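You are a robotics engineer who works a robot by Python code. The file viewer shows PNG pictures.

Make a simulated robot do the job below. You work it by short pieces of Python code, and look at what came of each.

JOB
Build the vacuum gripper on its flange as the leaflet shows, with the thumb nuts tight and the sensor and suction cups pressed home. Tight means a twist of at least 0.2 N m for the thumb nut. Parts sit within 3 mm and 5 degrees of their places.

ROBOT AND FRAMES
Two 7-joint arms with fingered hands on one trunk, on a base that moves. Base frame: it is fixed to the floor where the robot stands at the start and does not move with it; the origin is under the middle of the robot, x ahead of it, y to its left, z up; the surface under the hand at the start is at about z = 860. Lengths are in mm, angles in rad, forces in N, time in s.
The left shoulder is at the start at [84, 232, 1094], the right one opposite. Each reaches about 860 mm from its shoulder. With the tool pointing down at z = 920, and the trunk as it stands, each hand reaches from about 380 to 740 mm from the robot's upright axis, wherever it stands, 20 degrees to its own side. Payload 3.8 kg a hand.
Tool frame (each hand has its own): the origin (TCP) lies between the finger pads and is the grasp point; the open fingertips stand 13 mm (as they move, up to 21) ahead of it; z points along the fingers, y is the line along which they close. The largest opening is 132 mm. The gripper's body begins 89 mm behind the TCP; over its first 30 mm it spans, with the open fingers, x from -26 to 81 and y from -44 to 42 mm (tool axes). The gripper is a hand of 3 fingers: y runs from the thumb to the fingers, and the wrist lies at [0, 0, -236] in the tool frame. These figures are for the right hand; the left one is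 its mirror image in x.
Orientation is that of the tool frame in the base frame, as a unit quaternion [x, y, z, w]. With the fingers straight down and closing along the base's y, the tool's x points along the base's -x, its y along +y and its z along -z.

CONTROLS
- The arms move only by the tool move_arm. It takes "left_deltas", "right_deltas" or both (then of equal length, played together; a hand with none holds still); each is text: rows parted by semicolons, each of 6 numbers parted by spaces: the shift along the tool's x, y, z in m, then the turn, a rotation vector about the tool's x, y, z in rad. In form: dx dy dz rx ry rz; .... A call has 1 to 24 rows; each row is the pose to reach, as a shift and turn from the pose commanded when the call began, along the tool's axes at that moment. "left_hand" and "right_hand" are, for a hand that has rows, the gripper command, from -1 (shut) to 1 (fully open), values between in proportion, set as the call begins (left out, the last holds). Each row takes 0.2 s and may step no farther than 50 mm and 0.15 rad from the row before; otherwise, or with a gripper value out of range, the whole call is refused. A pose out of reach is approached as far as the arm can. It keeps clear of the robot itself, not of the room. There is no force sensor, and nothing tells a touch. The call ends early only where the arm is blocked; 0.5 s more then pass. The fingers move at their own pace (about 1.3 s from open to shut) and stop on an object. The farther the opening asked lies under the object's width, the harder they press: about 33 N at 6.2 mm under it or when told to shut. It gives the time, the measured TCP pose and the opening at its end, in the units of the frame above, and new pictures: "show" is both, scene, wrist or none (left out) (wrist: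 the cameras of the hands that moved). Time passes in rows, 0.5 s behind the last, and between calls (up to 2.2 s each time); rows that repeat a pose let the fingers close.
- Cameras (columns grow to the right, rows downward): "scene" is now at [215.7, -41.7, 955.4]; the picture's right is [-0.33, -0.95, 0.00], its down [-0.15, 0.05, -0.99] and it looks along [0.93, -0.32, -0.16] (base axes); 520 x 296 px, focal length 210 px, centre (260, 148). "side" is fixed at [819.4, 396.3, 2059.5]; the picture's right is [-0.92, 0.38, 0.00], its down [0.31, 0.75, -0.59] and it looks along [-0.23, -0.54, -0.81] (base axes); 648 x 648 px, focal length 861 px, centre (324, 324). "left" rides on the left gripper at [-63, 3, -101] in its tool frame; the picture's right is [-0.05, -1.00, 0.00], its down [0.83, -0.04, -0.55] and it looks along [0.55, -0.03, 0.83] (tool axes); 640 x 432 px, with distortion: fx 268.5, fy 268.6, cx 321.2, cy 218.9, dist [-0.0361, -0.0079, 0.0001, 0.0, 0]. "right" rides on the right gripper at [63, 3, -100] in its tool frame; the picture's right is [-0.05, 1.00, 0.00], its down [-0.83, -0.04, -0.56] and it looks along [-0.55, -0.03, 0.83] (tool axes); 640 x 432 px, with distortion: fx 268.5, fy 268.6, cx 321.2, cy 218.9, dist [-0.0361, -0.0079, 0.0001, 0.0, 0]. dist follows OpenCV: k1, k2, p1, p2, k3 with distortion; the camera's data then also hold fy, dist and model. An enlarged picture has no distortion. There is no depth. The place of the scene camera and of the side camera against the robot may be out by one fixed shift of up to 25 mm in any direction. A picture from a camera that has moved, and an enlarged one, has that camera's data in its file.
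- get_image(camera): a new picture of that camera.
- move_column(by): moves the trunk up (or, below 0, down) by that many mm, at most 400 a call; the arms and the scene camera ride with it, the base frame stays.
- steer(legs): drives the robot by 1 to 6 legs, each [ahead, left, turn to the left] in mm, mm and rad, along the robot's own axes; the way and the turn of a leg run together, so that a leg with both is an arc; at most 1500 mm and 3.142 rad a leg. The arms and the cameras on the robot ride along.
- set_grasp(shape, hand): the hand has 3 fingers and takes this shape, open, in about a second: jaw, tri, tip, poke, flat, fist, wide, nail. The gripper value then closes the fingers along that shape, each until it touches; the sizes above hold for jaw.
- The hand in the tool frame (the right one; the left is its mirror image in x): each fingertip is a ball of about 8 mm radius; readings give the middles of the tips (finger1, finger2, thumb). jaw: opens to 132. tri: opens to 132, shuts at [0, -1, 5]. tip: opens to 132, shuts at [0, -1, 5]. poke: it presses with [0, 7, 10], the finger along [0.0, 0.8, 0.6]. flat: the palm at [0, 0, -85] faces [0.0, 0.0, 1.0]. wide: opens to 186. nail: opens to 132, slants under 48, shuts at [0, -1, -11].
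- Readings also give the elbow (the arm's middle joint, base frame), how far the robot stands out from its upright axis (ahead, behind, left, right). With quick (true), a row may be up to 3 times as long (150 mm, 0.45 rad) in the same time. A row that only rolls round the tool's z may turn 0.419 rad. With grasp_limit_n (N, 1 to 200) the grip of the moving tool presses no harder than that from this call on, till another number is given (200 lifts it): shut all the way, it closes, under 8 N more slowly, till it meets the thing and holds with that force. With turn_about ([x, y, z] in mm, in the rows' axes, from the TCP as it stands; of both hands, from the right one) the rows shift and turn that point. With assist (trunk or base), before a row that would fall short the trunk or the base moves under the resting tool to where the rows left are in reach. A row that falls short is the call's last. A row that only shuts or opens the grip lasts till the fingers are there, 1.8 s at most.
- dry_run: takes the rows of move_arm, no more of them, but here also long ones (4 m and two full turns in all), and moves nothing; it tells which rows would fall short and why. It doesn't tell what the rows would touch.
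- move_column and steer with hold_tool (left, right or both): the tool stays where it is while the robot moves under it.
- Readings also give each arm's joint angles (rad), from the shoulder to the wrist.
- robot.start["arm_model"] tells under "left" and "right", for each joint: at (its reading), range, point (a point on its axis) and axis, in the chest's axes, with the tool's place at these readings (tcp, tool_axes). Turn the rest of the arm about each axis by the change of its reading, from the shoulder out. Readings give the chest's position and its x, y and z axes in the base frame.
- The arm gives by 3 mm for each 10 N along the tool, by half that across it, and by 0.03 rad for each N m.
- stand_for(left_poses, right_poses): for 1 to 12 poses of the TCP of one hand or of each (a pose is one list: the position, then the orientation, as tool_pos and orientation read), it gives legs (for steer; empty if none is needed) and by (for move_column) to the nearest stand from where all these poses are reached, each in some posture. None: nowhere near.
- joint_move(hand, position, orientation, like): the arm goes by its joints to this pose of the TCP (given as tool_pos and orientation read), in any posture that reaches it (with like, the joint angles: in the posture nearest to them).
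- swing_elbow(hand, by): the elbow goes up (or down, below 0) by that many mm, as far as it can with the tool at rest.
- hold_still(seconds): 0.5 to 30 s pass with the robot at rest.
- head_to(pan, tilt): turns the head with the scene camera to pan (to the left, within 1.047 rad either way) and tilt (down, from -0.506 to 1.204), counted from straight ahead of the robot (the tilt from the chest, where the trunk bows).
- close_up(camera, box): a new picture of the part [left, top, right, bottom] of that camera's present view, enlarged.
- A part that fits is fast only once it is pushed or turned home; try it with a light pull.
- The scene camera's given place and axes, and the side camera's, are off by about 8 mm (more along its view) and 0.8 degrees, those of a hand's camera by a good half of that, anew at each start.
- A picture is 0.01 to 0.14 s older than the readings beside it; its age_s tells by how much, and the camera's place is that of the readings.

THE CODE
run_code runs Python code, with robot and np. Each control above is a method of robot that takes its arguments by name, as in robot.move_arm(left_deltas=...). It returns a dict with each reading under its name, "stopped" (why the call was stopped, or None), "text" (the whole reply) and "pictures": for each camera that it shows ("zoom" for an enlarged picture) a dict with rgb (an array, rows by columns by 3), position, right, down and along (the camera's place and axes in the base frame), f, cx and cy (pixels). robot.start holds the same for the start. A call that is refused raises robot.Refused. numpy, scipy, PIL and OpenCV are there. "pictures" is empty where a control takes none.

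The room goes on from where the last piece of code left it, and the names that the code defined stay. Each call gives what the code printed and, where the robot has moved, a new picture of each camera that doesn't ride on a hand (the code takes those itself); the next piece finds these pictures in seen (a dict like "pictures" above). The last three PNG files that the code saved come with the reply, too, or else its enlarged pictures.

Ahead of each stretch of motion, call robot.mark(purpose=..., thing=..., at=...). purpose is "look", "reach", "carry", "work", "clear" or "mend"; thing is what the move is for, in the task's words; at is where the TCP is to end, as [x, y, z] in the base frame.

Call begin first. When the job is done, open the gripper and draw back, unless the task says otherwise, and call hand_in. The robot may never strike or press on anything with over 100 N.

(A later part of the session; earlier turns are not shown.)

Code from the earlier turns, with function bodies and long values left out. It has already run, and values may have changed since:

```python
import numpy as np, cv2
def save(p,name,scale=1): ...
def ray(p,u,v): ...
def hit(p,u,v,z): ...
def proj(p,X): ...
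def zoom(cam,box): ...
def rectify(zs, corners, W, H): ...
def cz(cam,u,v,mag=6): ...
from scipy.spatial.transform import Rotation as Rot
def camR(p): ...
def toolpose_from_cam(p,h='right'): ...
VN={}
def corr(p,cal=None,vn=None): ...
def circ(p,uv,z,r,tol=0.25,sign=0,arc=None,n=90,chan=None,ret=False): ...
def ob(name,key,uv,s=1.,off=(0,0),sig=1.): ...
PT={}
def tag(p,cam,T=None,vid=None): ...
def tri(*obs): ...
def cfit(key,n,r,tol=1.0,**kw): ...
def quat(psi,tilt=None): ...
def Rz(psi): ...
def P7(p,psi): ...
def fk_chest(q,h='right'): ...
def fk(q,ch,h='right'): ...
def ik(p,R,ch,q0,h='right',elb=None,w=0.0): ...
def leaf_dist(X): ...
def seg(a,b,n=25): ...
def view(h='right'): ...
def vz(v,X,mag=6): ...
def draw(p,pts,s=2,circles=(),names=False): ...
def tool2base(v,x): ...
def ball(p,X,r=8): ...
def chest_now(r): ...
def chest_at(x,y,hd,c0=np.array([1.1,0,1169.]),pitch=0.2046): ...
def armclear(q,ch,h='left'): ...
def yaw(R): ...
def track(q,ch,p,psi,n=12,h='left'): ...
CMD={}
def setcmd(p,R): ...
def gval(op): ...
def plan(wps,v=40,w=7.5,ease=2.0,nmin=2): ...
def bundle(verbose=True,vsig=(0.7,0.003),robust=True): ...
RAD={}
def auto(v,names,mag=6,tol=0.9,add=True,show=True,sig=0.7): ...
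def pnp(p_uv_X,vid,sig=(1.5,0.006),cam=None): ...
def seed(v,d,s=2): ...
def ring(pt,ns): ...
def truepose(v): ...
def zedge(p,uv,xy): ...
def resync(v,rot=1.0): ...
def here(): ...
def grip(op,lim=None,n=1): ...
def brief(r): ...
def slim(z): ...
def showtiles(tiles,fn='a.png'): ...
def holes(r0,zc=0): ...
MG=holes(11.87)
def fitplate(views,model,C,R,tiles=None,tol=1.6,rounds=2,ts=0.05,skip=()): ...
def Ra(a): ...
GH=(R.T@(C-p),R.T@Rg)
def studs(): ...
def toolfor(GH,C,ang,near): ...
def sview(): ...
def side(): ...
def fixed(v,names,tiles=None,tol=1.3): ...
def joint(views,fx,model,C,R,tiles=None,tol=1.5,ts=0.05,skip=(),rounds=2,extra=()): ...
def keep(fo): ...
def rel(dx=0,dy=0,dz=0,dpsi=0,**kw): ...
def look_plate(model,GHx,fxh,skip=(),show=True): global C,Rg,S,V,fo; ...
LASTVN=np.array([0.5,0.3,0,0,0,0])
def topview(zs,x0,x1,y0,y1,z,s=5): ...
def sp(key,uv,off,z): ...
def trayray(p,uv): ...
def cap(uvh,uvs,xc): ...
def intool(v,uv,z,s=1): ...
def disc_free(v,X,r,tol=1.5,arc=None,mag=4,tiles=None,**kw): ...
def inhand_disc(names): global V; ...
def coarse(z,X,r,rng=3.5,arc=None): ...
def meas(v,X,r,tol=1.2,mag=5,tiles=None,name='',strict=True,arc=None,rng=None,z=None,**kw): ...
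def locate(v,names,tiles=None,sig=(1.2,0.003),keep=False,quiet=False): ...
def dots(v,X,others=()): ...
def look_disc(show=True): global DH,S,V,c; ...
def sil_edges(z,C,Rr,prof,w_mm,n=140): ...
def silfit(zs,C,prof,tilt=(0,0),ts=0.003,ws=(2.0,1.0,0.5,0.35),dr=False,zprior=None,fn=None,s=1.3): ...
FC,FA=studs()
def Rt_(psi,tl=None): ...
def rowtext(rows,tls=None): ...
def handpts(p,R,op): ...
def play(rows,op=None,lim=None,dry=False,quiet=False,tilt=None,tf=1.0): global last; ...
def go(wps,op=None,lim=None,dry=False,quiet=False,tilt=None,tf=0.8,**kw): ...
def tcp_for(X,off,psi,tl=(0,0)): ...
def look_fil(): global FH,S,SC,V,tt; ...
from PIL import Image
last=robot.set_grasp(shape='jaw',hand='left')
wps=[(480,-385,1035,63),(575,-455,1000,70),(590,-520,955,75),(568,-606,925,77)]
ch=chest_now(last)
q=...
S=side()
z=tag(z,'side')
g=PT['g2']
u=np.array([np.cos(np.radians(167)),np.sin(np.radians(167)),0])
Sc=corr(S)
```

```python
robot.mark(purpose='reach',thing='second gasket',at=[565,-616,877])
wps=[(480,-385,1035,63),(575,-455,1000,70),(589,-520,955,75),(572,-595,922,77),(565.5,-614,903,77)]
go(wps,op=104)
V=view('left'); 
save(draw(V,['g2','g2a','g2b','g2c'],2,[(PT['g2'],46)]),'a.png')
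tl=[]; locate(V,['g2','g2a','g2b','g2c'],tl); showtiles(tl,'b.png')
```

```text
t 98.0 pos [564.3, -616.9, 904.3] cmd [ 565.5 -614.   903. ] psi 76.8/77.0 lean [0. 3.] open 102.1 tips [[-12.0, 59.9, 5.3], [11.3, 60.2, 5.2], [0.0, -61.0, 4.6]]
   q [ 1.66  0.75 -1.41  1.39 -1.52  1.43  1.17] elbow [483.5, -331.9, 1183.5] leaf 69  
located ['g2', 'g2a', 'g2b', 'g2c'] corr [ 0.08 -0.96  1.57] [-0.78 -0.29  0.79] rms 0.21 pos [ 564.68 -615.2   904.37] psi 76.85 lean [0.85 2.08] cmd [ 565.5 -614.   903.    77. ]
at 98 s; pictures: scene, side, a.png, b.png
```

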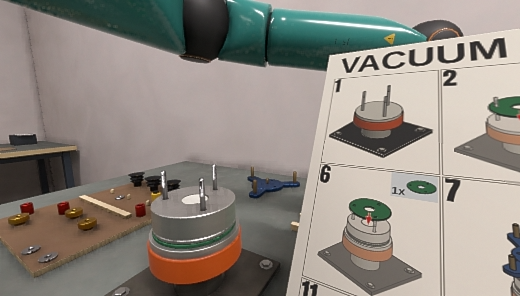

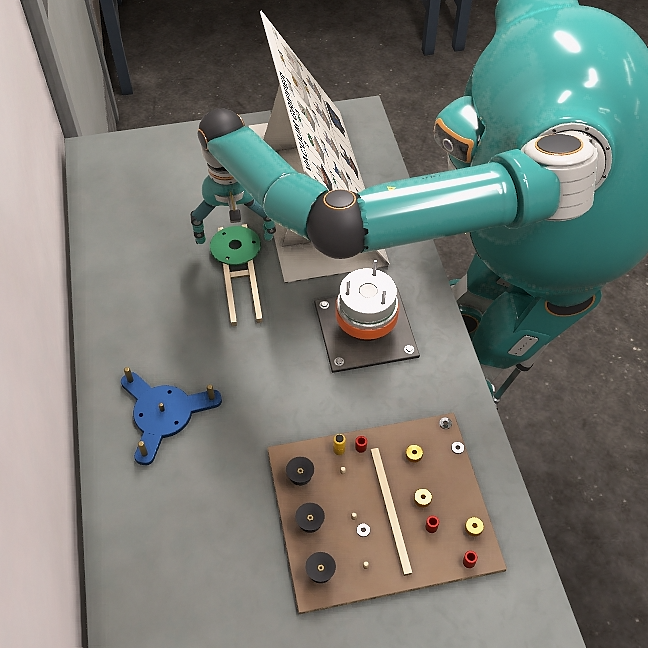

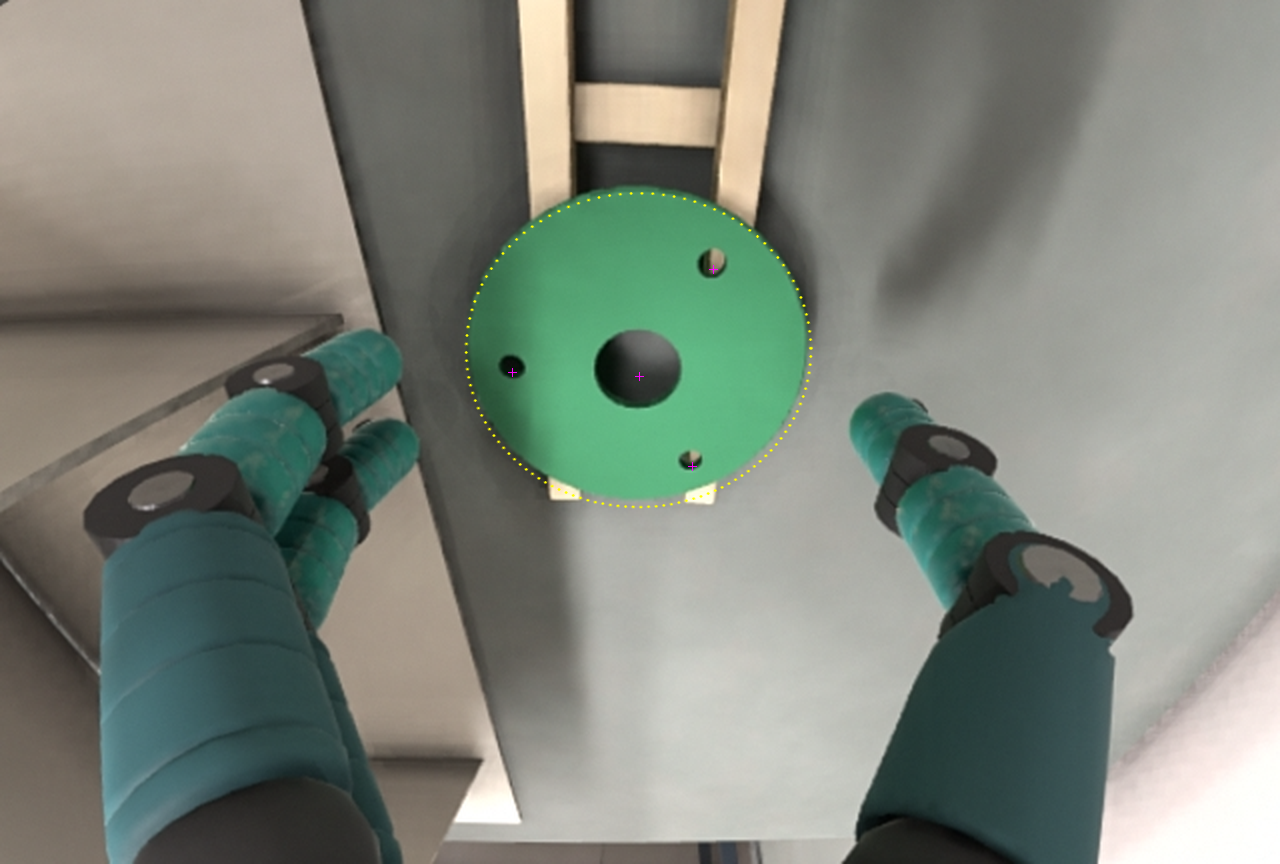

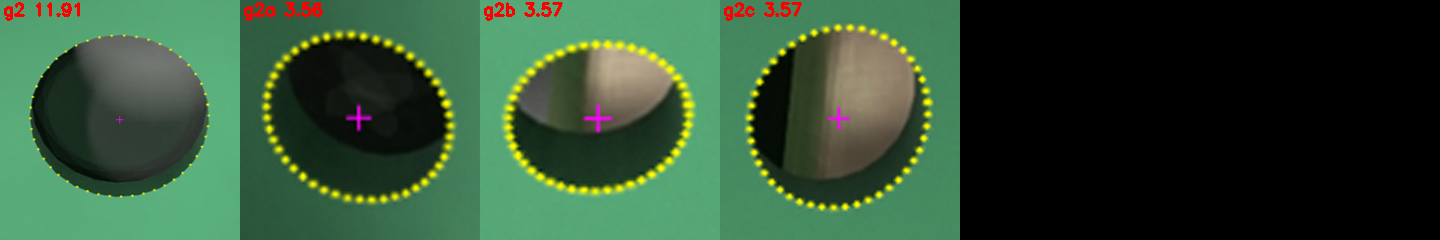

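```python
go([(565.8,-614.8,876.0,77)],v=15)
grip(0,lim=12,n=3)
V=view('left'); save(V,'a.png',1.5)
print(last['left_opening'])
```

```text
t 99.1 pos [566.3, -617.3, 876.6] cmd [ 565.8 -614.8  876. ] psi 76.8/77.0 lean [0. 0.] open 102.1 tips [[-12.0, 59.9, 5.3], [11.3, 60.2, 5.2], [0.0, -61.0, 4.6]]
   q [ 1.61  0.73 -1.42  1.36 -1.56  1.38  1.16] elbow [485.3, -334.7, 1168.2] leaf 61  
t 100.7 pos [566.1, -617.3, 876.7] cmd [ 565.8 -614.8  876. ] psi 76.8/77.0 lean [0. 0.] open 83.3 tips [[-12.1, 49.4, 5.2], [11.7, 49.4, 4.8], [0.2, -53.2, 3.8]]
   q [ 1.61  0.73 -1.42  1.36 -1.56  1.38  1.16] elbow [485.3, -334.7, 1168.2] leaf 61  
83.3
at 101 s; pictures: scene, side, a.png
```

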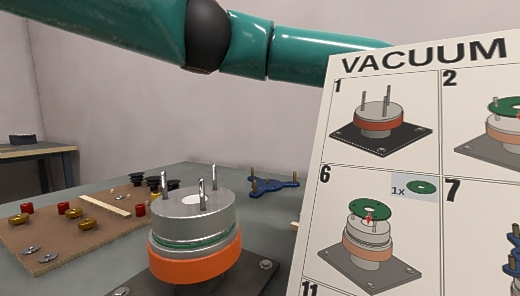

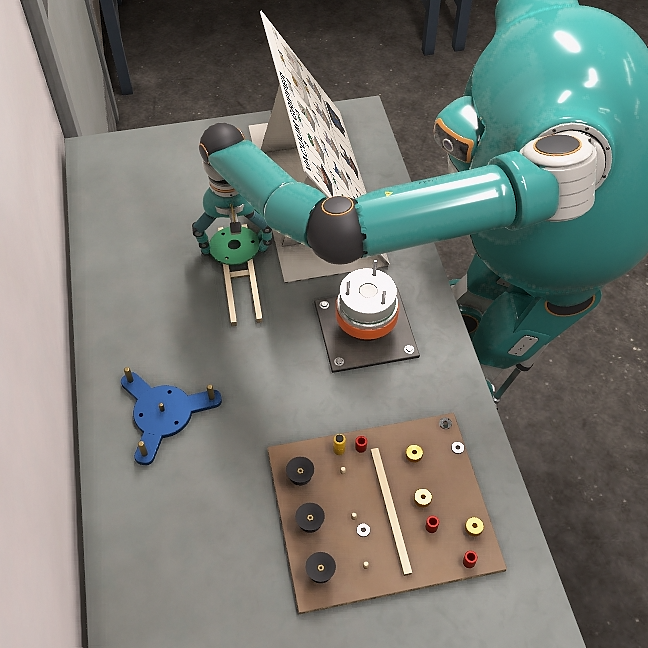

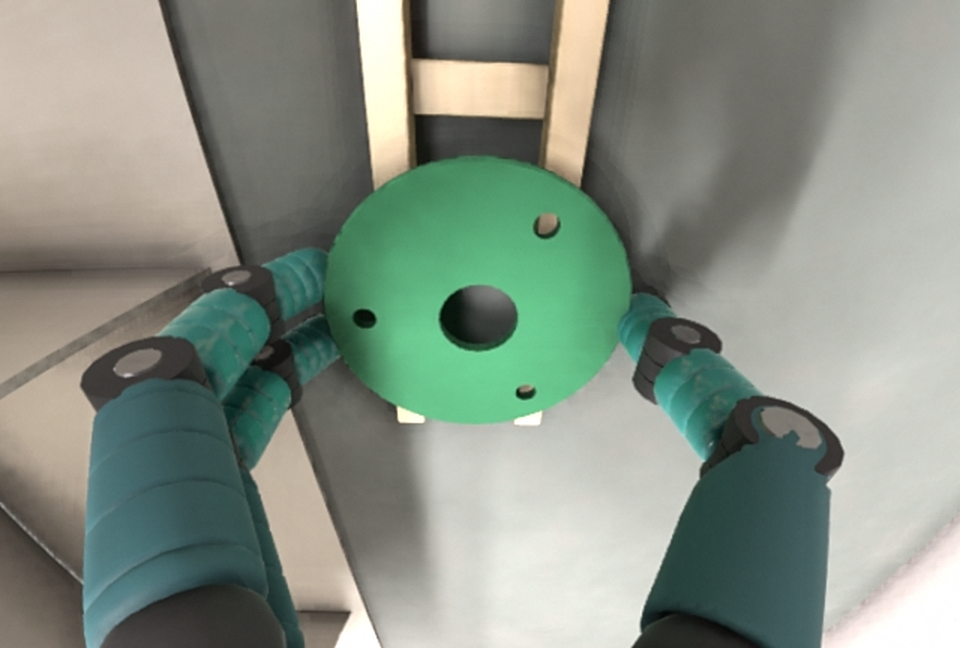

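```python
VN[V['vid']]=np.array([0.08,-0.96,1.57,0,0,0])*0.7
a0=np.radians(47.3); Rg=Rot.from_euler('z',a0).as_matrix()
C,Rg=fitplate([V],MG,PT['g2'],Rg,ts=0.03)
p,R=truepose(V); GH=(R.T@(C-p),R.T@Rg); print(GH,p)
tg=toolfor(GH,FC+[0,0,4+11],FA,18); print(tg)
```

```text
plate [ 566.29 -615.55  879.89] angle 47.79 tilt [ 18.85 -12.33] n 4 rms px 0.09
(array([ 0.11, -0.45, -2.24]), array([[-0.87, -0.49,  0.01],
       [-0.49,  0.87, -0.02],
       [ 0.  , -0.02, -1.  ]])) [ 565.88 -615.35  877.65]
[ 418.11 -361.66 1017.31   18.26]
at 101 s; pictures: 1071_zoom.png, 1072_zoom.png, 1073_zoom.png
```

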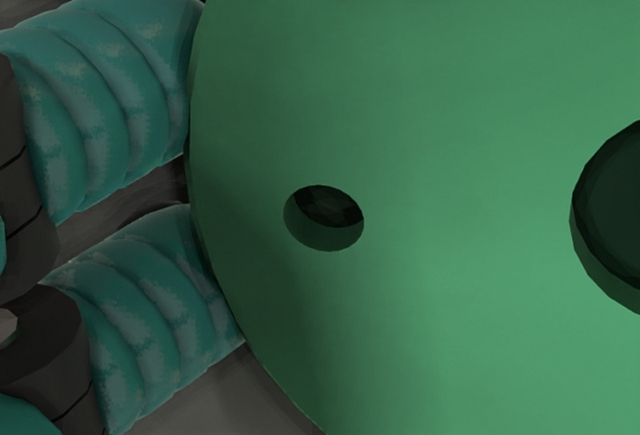

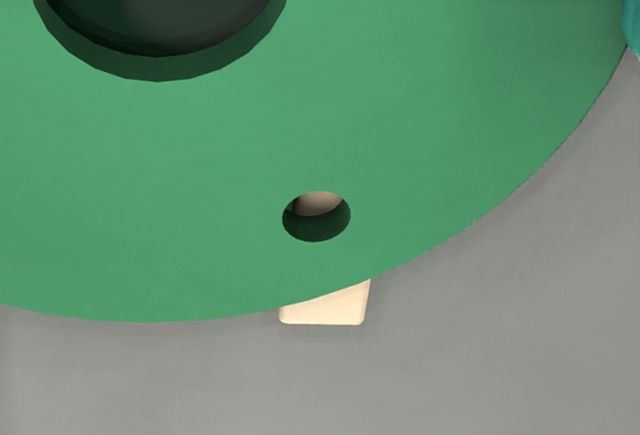

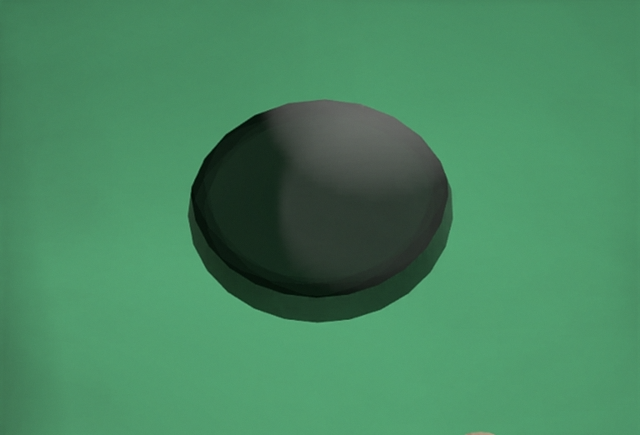

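```python
robot.mark(purpose='carry',thing='second gasket',at=[418,-362,974])
t=tg+[-1.2,1.2,-0.8,0]
wps=[(567,-612,900,77),(578,-575,935,73),(588,-510,975,62),(560,-435,1015,45),(480,-378,1032,27),tuple(t+[8,-1,5,0.5]),tuple(t)]
go(wps,dry=True)
go(wps)
d,da=look_plate(MG,GH,['e2','e3','w1','w2','n1','sl1'])
save(draw(V,['At','Bt','Ct'],2,[(C,46)]),'b.png')
```

```text
13 rows; hand to leaflet 56 every row is in reach
t 103.7 pos [413.7, -362.7, 1018.0] cmd [ 416.9 -360.5 1016.5] psi 18.4/18.3 lean [-4. -3.] open 82.1 tips [[-11.5, 47.8, 4.8], [12.9, 48.4, 5.9], [0.2, -53.2, 3.8]]
   q [ 1.59  1.71 -1.16  2.44 -1.26  1.49  0.27] elbow [372.8, -67.0, 1267.4] leaf 196  
plate [ 415.47 -364.36 1018.62] sd [0.15 0.25 0.35] angle -10.53 tilt [ -2.8  -29.25] n 6 ['e2', 'e3', 'w1', 'w2'] rms 0.18 max 0.5
  tool [ 415.18 -363.48 1016.15] psi 18.34 lean [-1.87 -4.78] corr [-0.63  0.15 -0.21] [ 0.27 -0.9   2.22] cmd [ 416.91 -360.46 1016.51   18.26]
off [-2.68 -2.24 14.07] dang 0.23 in hand [ 0.01 -0.94 -2.47]
at 104 s; pictures: scene, side, a.png, b.png
```

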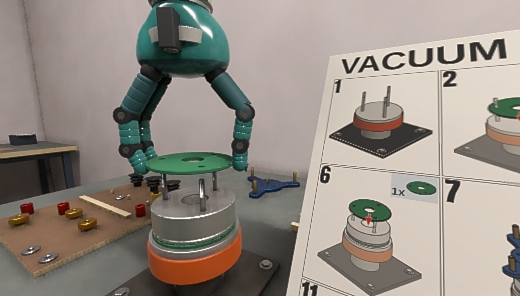

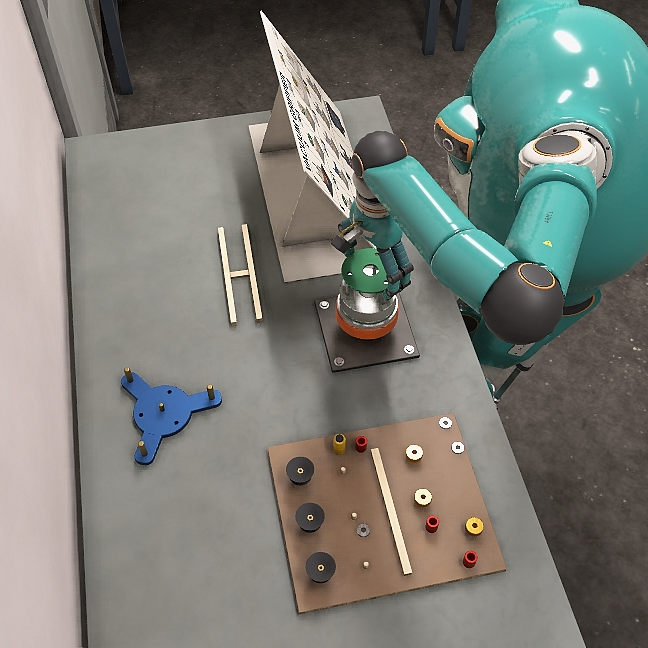

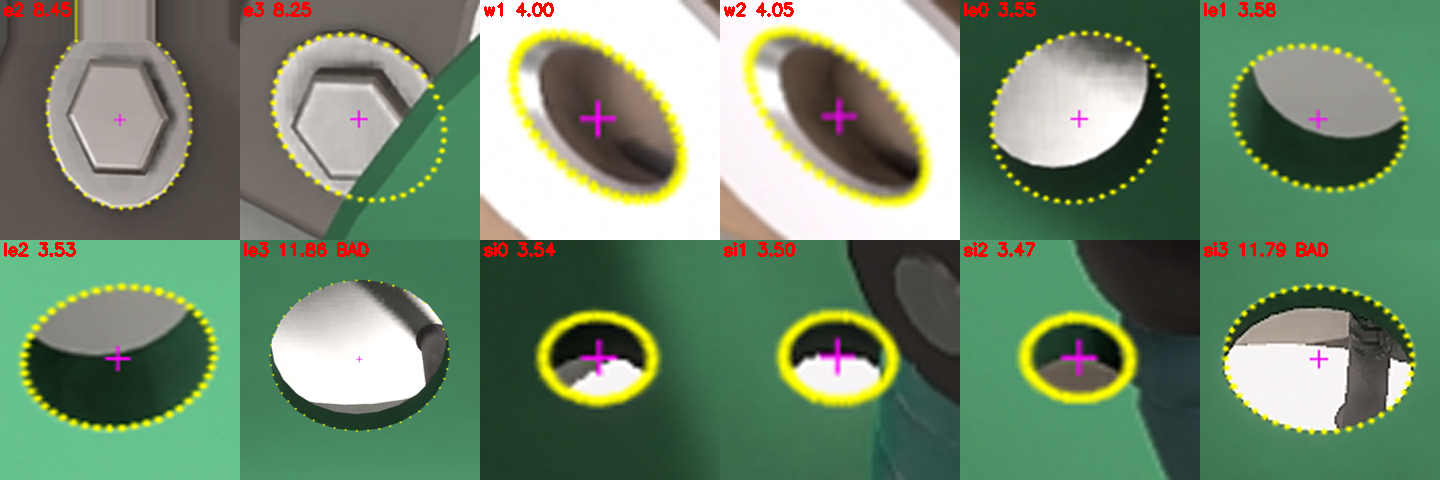

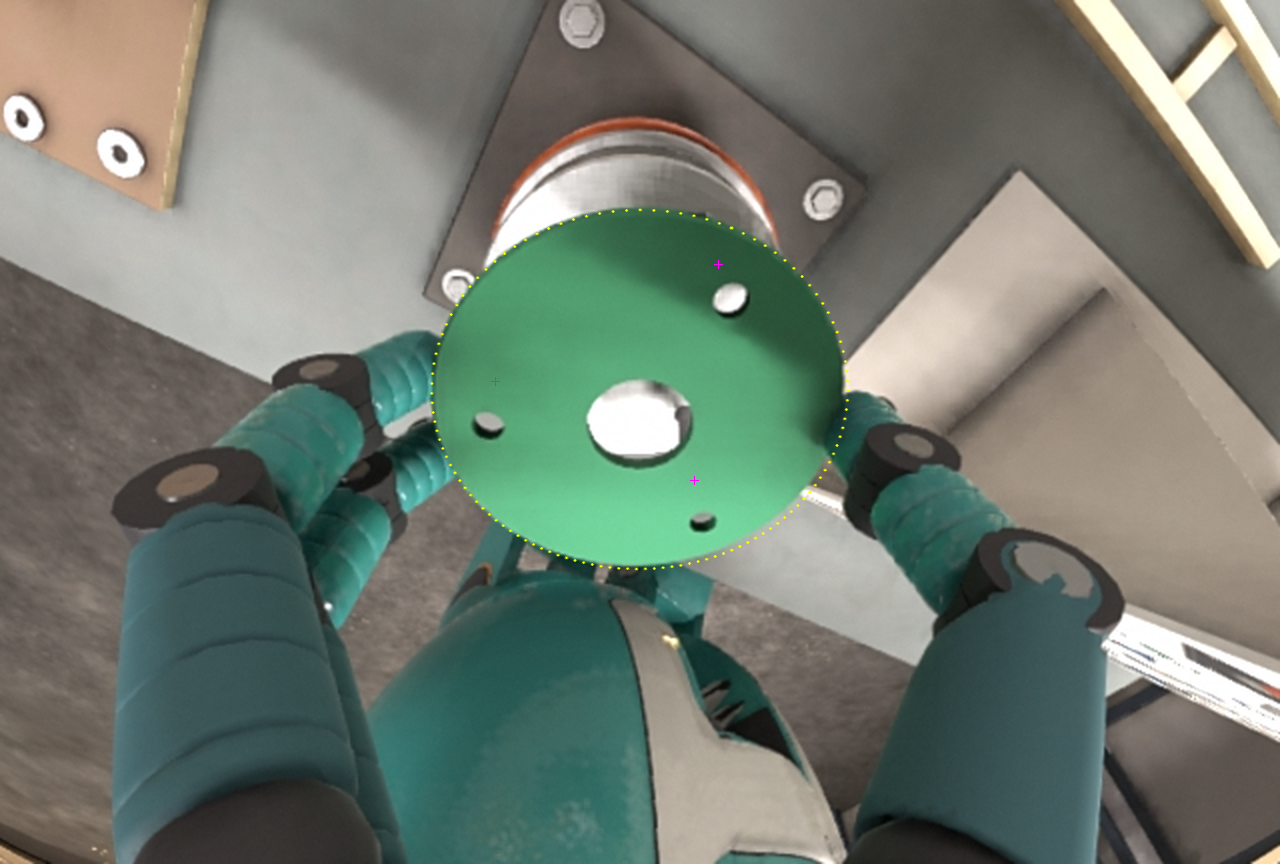

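```python
rel(2.2,1.9,-8.3,-0.2,tilt=(-0.025,0.002),v=6)
p,R=truepose(V); GH=(R.T@(C-p),R.T@Rg)
d,da=look_plate(MG,GH,['e1','e2','e3','w1','w2'])
```

```text
t 104.5 pos [417.2, -359.7, 1009.4] cmd [ 419.1 -358.6 1008.2] psi 17.8/18.1 lean [ -5. -21.] open 82.1 tips [[-11.5, 47.8, 4.8], [12.9, 48.4, 5.9], [0.2, -53.2, 3.8]]
   q [ 1.56  1.73 -1.17  2.43 -1.29  1.44  0.23] elbow [363.1, -63.0, 1269.2] leaf 195  
plate [ 419.54 -361.09 1009.84] sd [0.14 0.23 0.32] angle -11.00 tilt [  0.23 -11.06] n 7 ['e1', 'e2', 'e3', 'w1'] rms 0.17 max 0.4
  tool [ 419.23 -360.26 1007.32] psi 17.87 lean [ -5.26 -23.33] corr [0.29 0.59 0.09] [0.13 0.26 0.13] cmd [ 419.11 -358.56 1008.21   18.06]
off [1.39 1.03 5.3 ] dang -0.24 in hand [-0.   -0.94 -2.5 ]
at 105 s; pictures: scene, side, a.png
```

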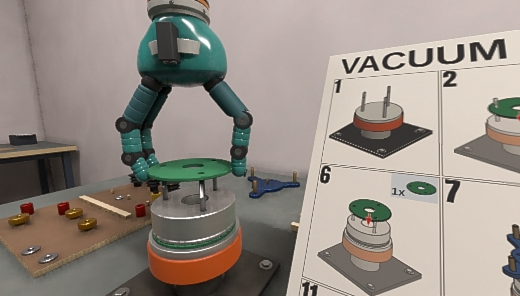

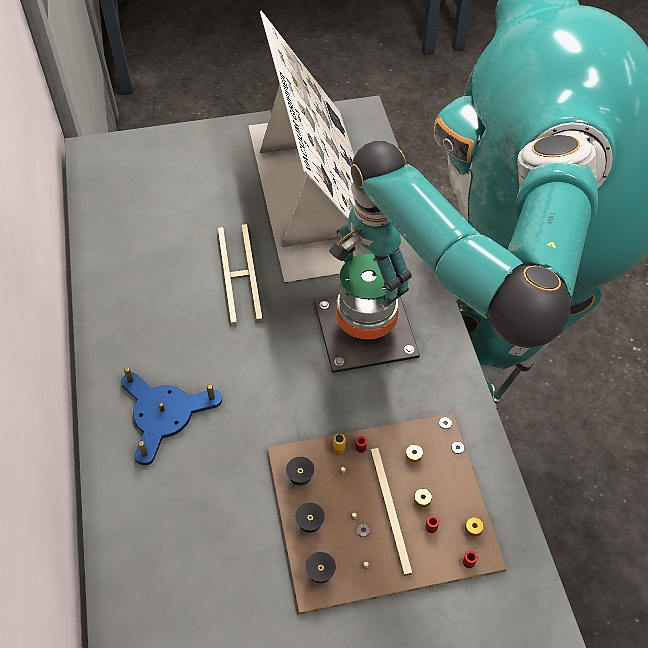

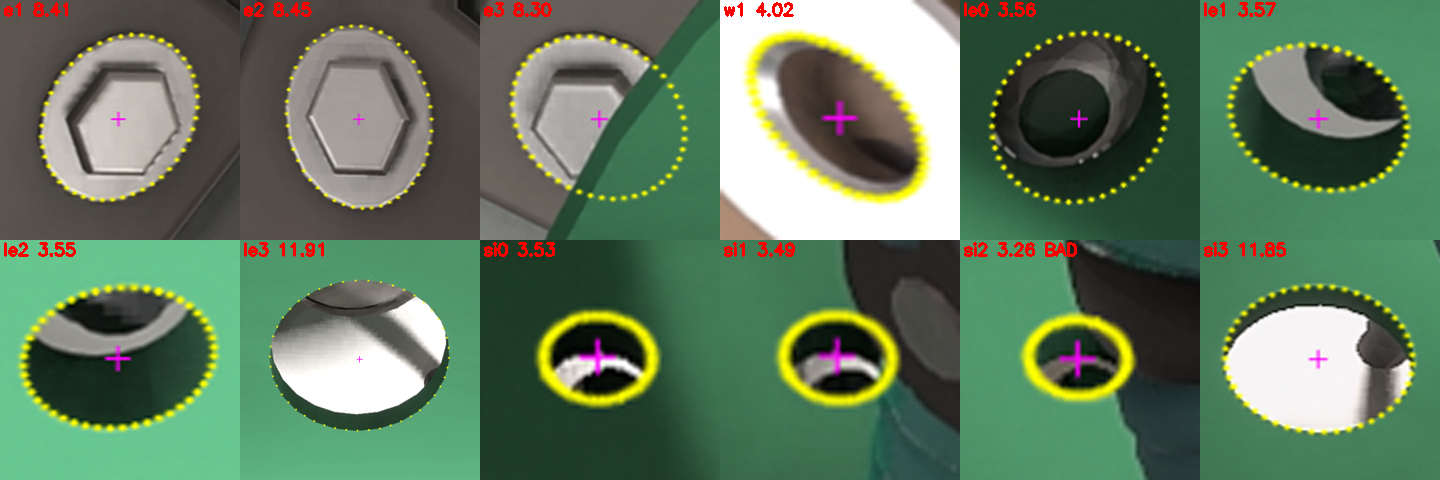

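```python
h=here()
play([h+[-0.7,-0.5,0,0.1],h+[-1.05,-0.8,-0.5,0.15],h+[-1.05,-0.8,-2,0.15],h+[-1.05,-0.8,-4,0.15],h+[-1.05,-0.8,-5.5,0.15]])
p,R=truepose(V); GH=(R.T@(C-p),R.T@Rg)
d,da=look_plate(MG,GH,['e1','e2','e3','w1','w2'])
```

```text
t 105.8 pos [417.5, -361.3, 1003.9] cmd [ 418.1 -359.4 1002.7] psi 17.9/18.2 lean [ -8. -24.] open 82.1 tips [[-11.5, 47.8, 4.8], [12.9, 48.4, 5.9], [0.2, -53.2, 3.8]]
   q [ 1.55  1.72 -1.18  2.44 -1.3   1.43  0.23] elbow [365.3, -61.3, 1266.5] leaf 191  
plate [ 418.71 -361.73 1004.82] sd [0.14 0.23 0.31] angle -10.86 tilt [  1.17 -14.61] n 7 ['e1', 'e2', 'e3', 'w1'] rms 0.26 max 0.6
  tool [ 418.58 -360.88 1002.19] psi 17.87 lean [ -6.03 -22.83] corr [ 0.23 -0.39  0.36] [ 0.98 -0.55  1.61] cmd [ 418.06 -359.36 1002.71   18.21]
off [0.56 0.39 0.28] dang -0.09 in hand [ 0.17 -0.91 -2.61]
at 106 s; pictures: scene, side, a.png
```

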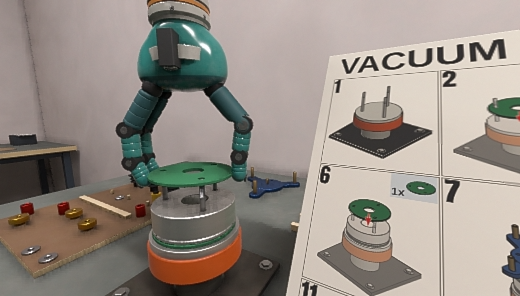

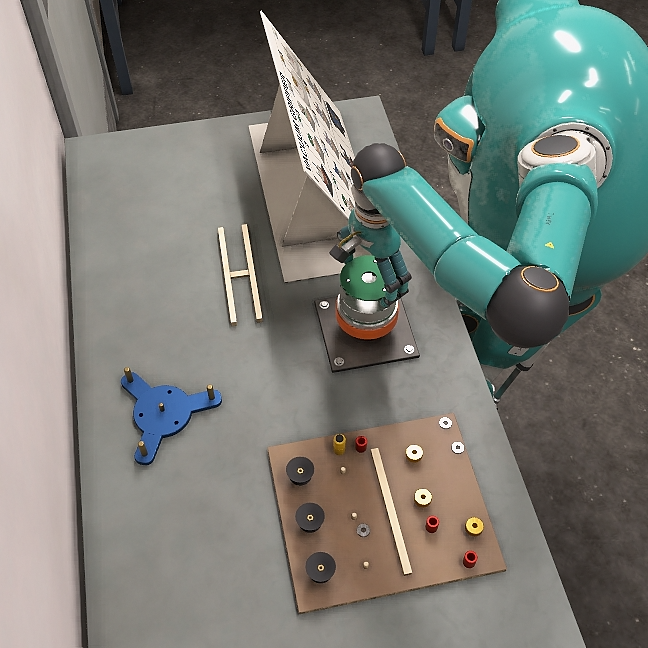

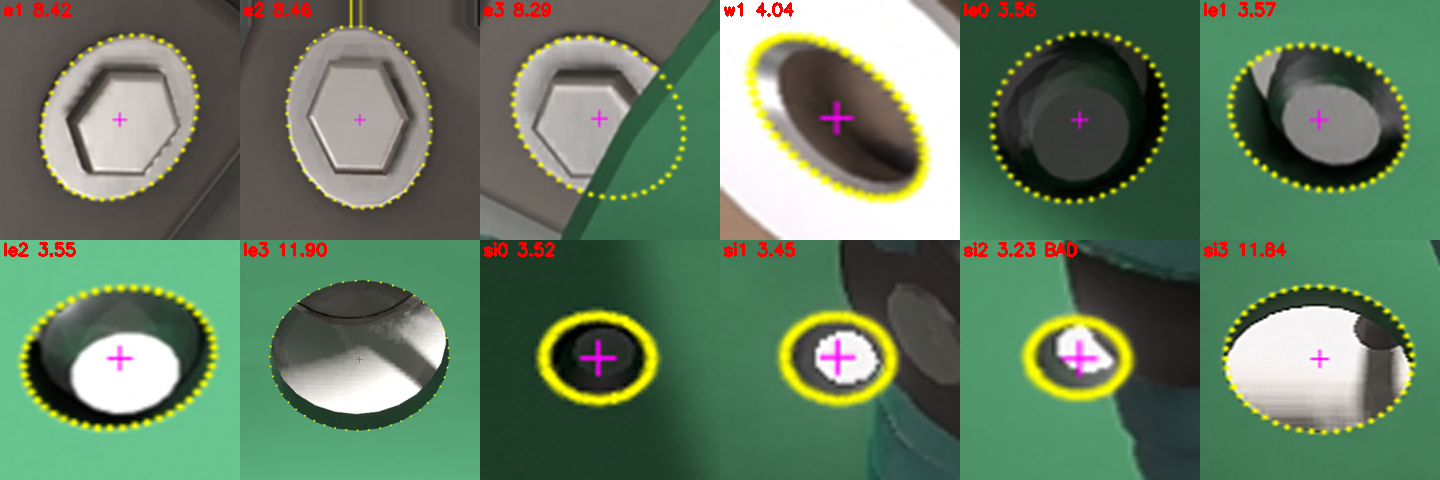

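```python
rel(-0.3,-0.2,-26.5,v=8)
p,R=truepose(V); GH=(R.T@(C-p),R.T@Rg)
d,da=look_plate(MG,GH,['e1','e2','e3','w1','w2'])
Sv=sview(); save(vz(Sv,FC-[0,0,30],4),'b.png',1.5)
```

```text
t 107.5 pos [417.9, -361.9, 979.1] cmd [ 417.8 -359.6  976.2] psi 17.9/18.2 lean [ -5. -21.] open 79.1 tips [[-11.9, 45.9, 5.4], [11.7, 45.9, 4.8], [0.1, -51.8, 4.3]]
   q [ 1.49  1.71 -1.2   2.45 -1.38  1.38  0.26] elbow [370.6, -61.7, 1256.8] leaf 178  
plate [ 417.52 -361.95  981.59] sd [0.19 0.25 0.33] angle -10.82 tilt [ 21.5  -38.35] n 4 ['e1', 'e2', 'e3', 'w1'] rms 0.71 max 1.4
  tool [ 418.29 -361.96  977.3 ] psi 17.93 lean [ -1.83 -24.42] corr [ 0.57 -0.77  0.1 ] [ 0.54 -1.88 -0.49] cmd [ 417.76 -359.56  976.21   18.21]
off [ -0.62   0.17 -22.96] dang -0.06 in hand [ 0.76  0.14 -4.28]
at 107 s; pictures: scene, side, a.png, b.png
```

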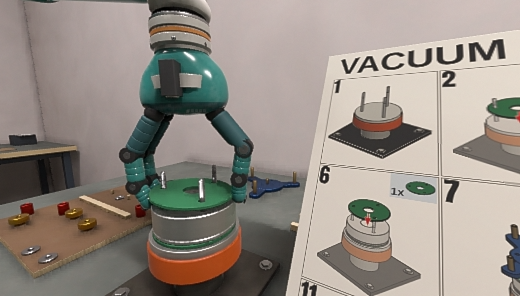

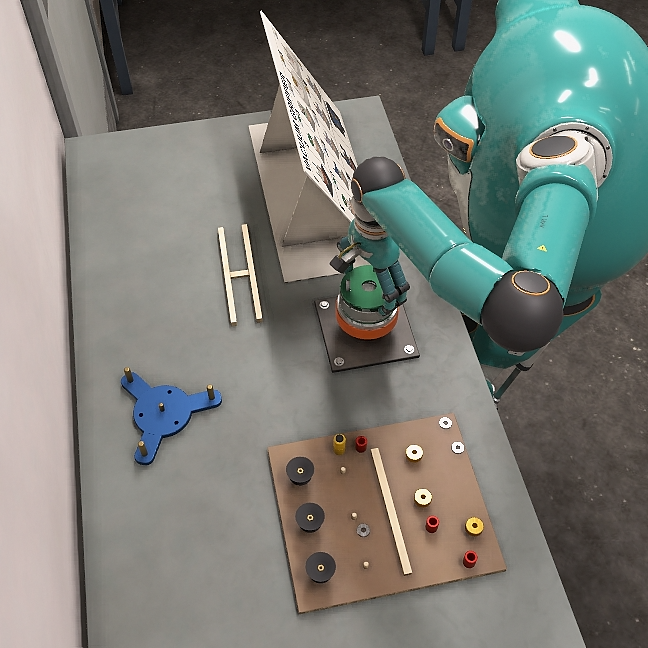

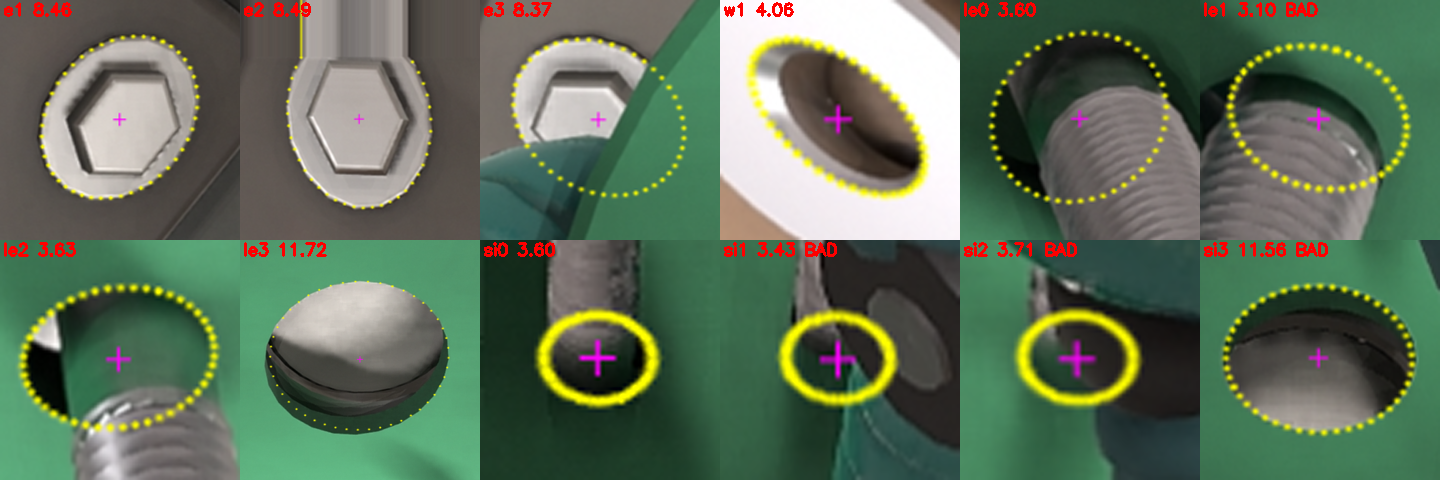

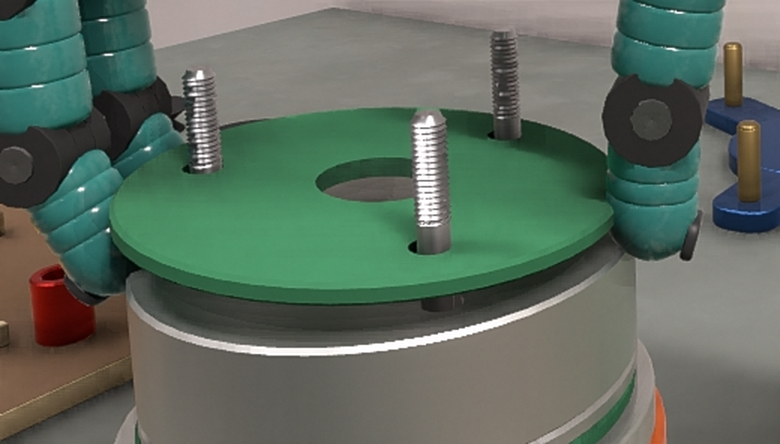

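```python
Sv0=Sv; z0=vz(Sv0,FC+[-18,50,-28],6); z1=vz(Sv0,FC+[18,-50,-28],6); Vg=V; lastg=last
robot.mark(purpose='clear',thing='second gasket',at=[418,-362,1030])
grip(106,n=1)
Sv=sview(); V=view('left')
za=vz(Sv,FC-[0,0,30],3)
save(za,'a.png',2); save(np.vstack([np.hstack([z0['rgb'],z1['rgb']]),np.hstack([vz(Sv,FC+[-18,60,-28],6)['rgb'],vz(Sv,FC+[18,-60,-28],6)['rgb']])]),'b.png',1.5)
print(z0['rgb'].shape)
```

```text
t 108.9 pos [416.1, -361.0, 978.0] cmd [ 417.8 -359.6  976.2] psi 17.9/18.2 lean [ -4. -27.] open 105.7 tips [[-11.7, 60.5, 4.4], [11.8, 61.2, 5.7], [-0.5, -62.4, 3.2]]
   q [ 1.49  1.71 -1.2   2.46 -1.39  1.37  0.25] elbow [365.8, -64.7, 1257.7] leaf 179  
(296, 520, 3)
at 109 s; pictures: scene, side, a.png, b.png
```

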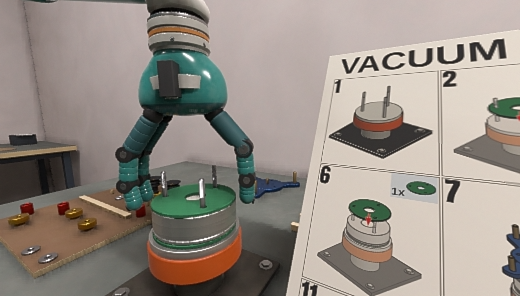

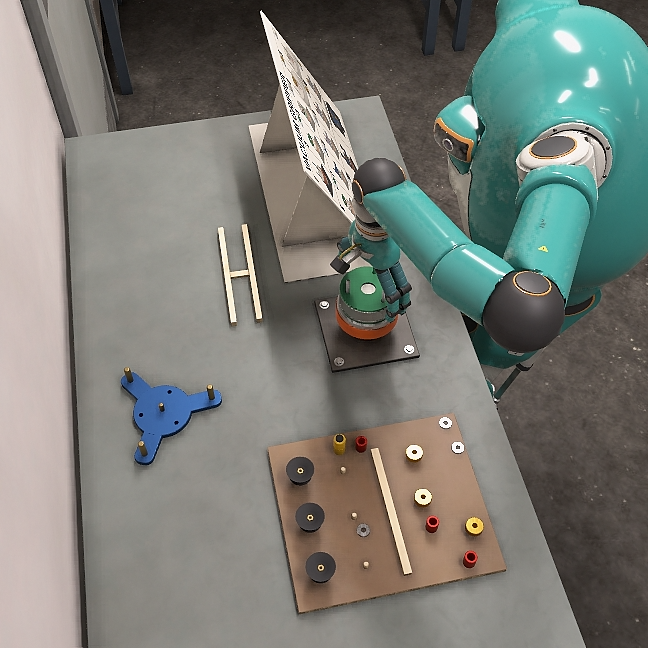

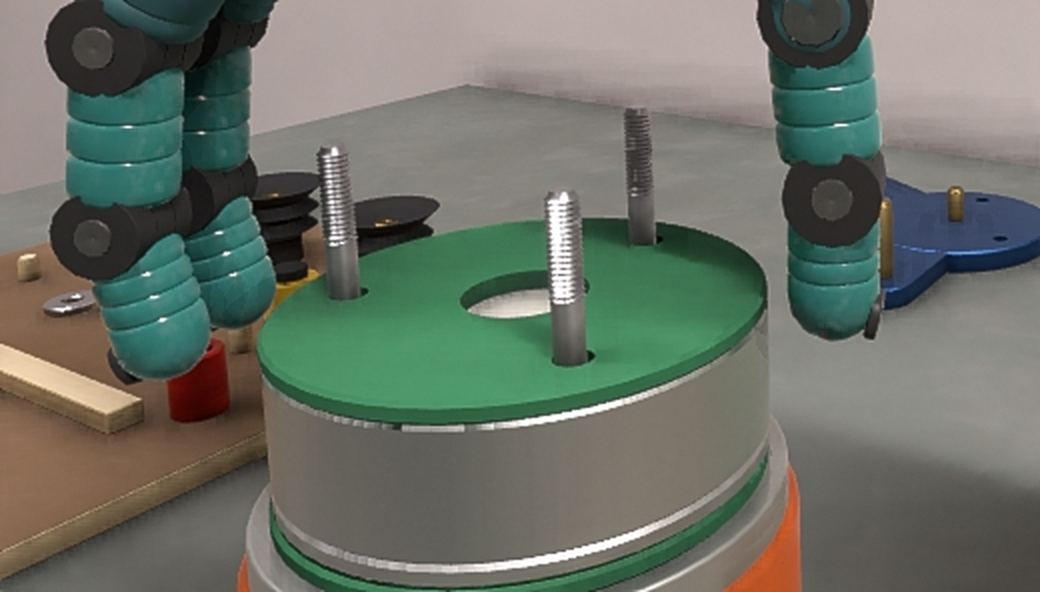

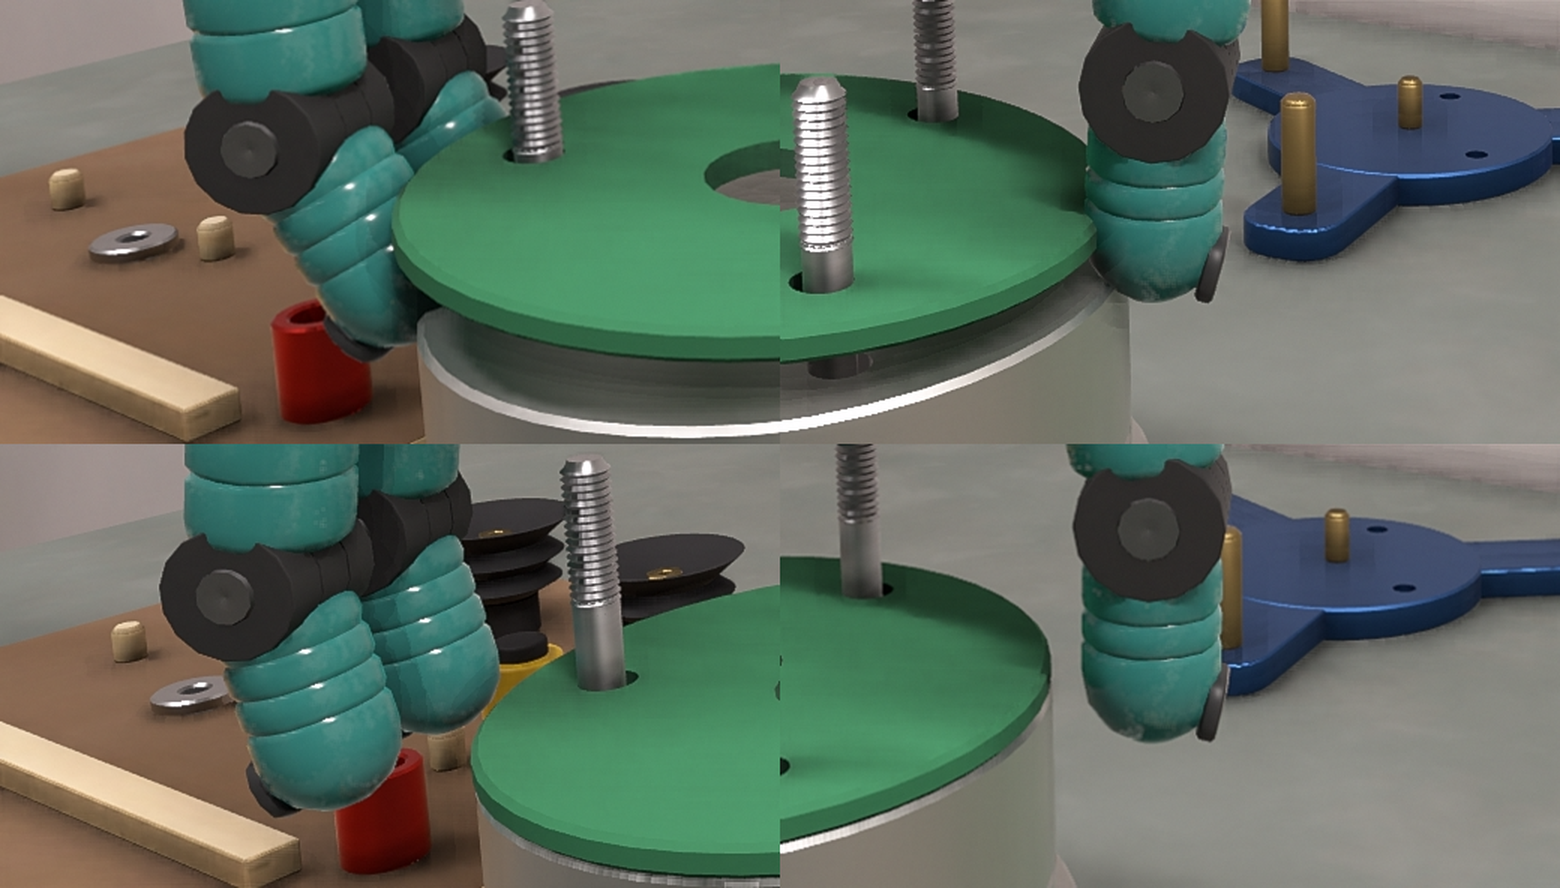

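```python
for n in ['g2','g2a','g2b','g2c','g1','g1a','g1b','g1c']: pass
S=side(); SC=np.mean([PT[n] for n in('ha','hb','hc')],0); print(SC)
z=vz(S,SC,5)
# top view by warping onto the plane of the spider's top
def topview(z,C,half,ppm=5):
    n=int(2*half*ppm); g=(np.arange(n)+0.5)/ppm-half; X,Y=np.meshgrid(g,-g)
    P=np.stack([X+C[0],Y+C[1],0*X+C[2]],-1).reshape(-1,3); uv=proj(corr(z),P).reshape(n,n,2).astype(np.float32)
    return cv2.remap(z['rgb'],uv[...,0]-0.5,uv[...,1]-0.5,cv2.INTER_CUBIC)
im=topview(z,SC,105,5); 
def px(x,y,half=105,ppm=5): return int(round((x+half)*ppm)),int(round((half-y)*ppm))
cv2.circle(im,px(0,0),int(45.5*5),(255,255,0),1)
for a in (173.6,-66.4,53.6):
    u=np.array([np.cos(np.radians(a)),np.sin(np.radians(a))]); n=np.array([-u[1],u[0]])
    for s in(-12,12): cv2.line(im,px(*(u*40+n*s)),px(*(u*90+n*s)),(255,255,0),1)
for psi,col in((47.6,(255,0,0)),):
    R=Rz(psi)
    for t in([12,52.2,0],[-12,52.2,0],[0,-53.5,0]):
        P=R@np.array(t); cv2.circle(im,px(P[0],P[1]),40,col,1); cv2.circle(im,px(P[0],P[1]),47,col,1)
save(im,'a.png')
```

```text
[ 783.84 -337.08  871.58]
at 109 s; pictures: a.png
```

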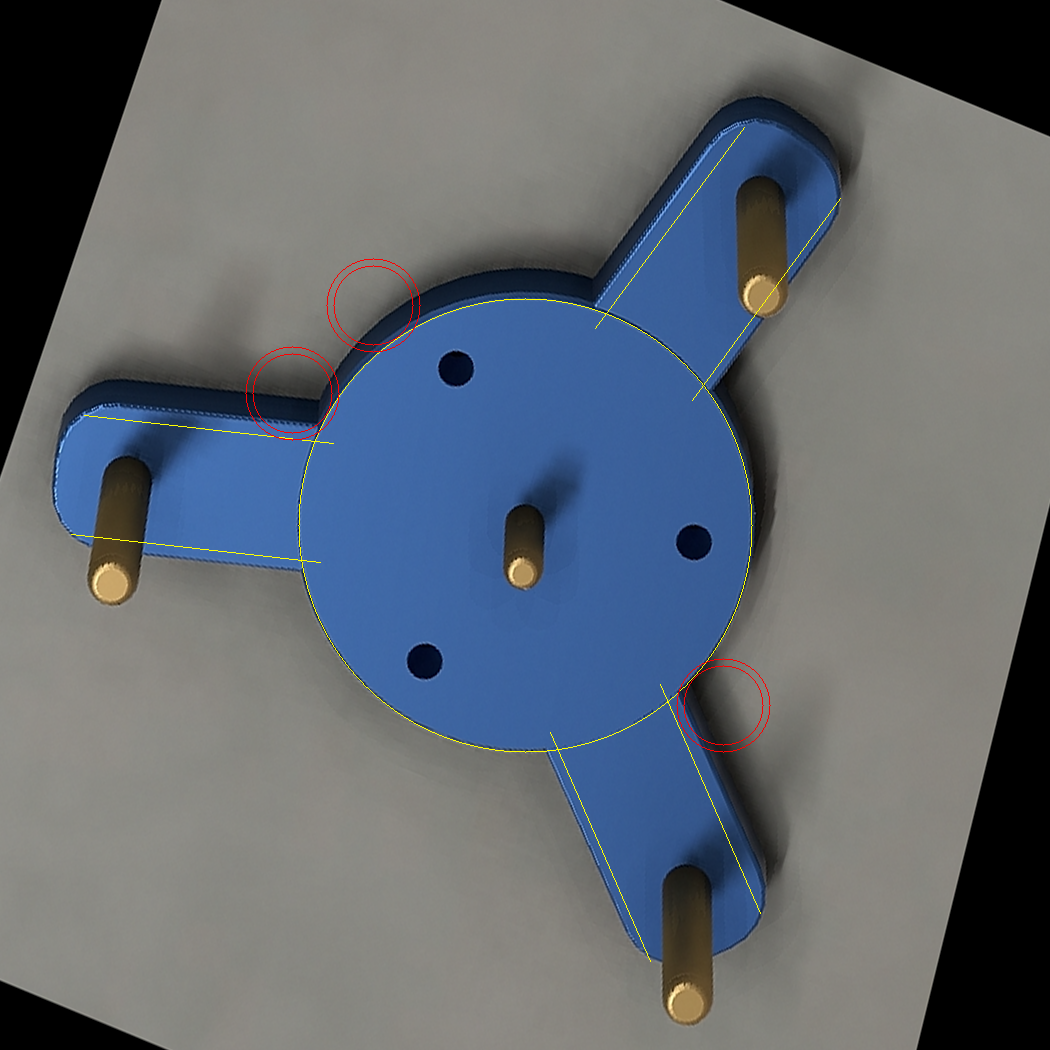

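```python
ARM=np.array([173.6,-66.4,53.6])
def armgap(P,arms=ARM):
    return min(abs(-P[0]*np.sin(a)+P[1]*np.cos(a))-15 for a in np.radians(arms) if P[0]*np.cos(a)+P[1]*np.sin(a)>0)
for off in (0,2,4,5,6,8):
    best=[]
    for psi in np.arange(-12,8,0.5):
        R=Rz(psi); g=[]
        for x,s in((12,1),(-12,1),(0,-1)):
            xx=x+off; P=R@np.array([xx,s*np.sqrt(53.5**2-xx**2),0]); g.append(armgap(P)-8)
        best.append((min(g),psi,np.round(g,1)))
    print(off,max(best,key=lambda t:t[0]))
print(Rz(0))
wps=[(418,-359.6,1005,18),(470,-357,1030,15),(600,-347,1010,6),(740,-338,950,-3),(778,-337,925,-5)]
go(wps,dry=True)
Image.fromarray(np.zeros((8,8,3),np.uint8)).save('a.png')
```

```text
0 (np.float64(-1.7197405092247493), np.float64(0.0), array([17.6, -1.7, -1.6]))
2 (np.float64(0.1394447896255535), np.float64(0.0), array([18.9,  0.1,  0.2]))
4 (np.float64(1.9518112897942395), np.float64(0.0), array([20.2,  2. ,  2. ]))
5 (np.float64(2.84072815411718), np.float64(0.0), array([20.8,  2.8,  2.9]))
6 (np.float64(3.718260926399463), np.float64(0.0), array([21.4,  3.7,  3.8]))
8 (np.float64(5.439475353526397), np.float64(0.0), array([22.5,  5.4,  5.5]))
[[-1.  0.  0.]
 [ 0.  1.  0.]
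 [ 0.  0. -1.]]
13 rows; hand to leaflet 57 every row is in reach
at 109 s; pictures: scene, side, a.png
```

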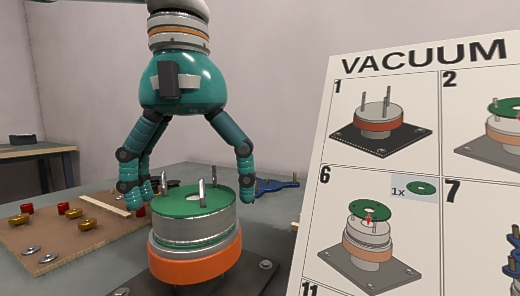

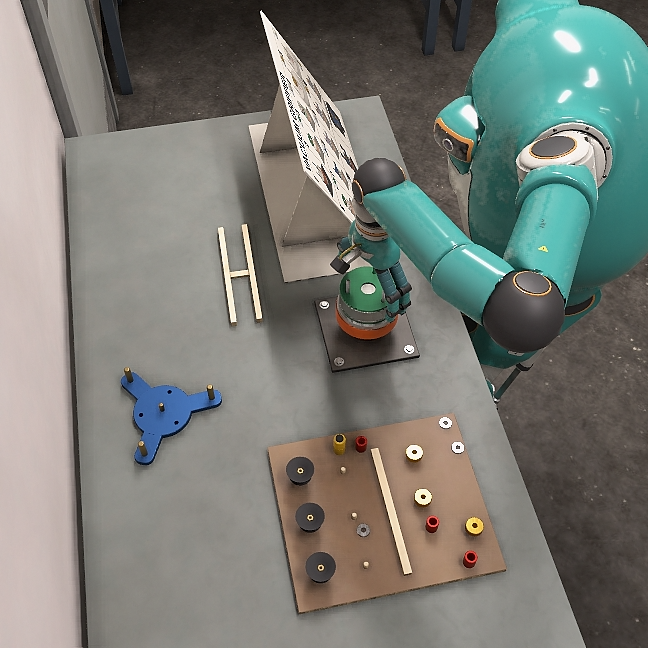

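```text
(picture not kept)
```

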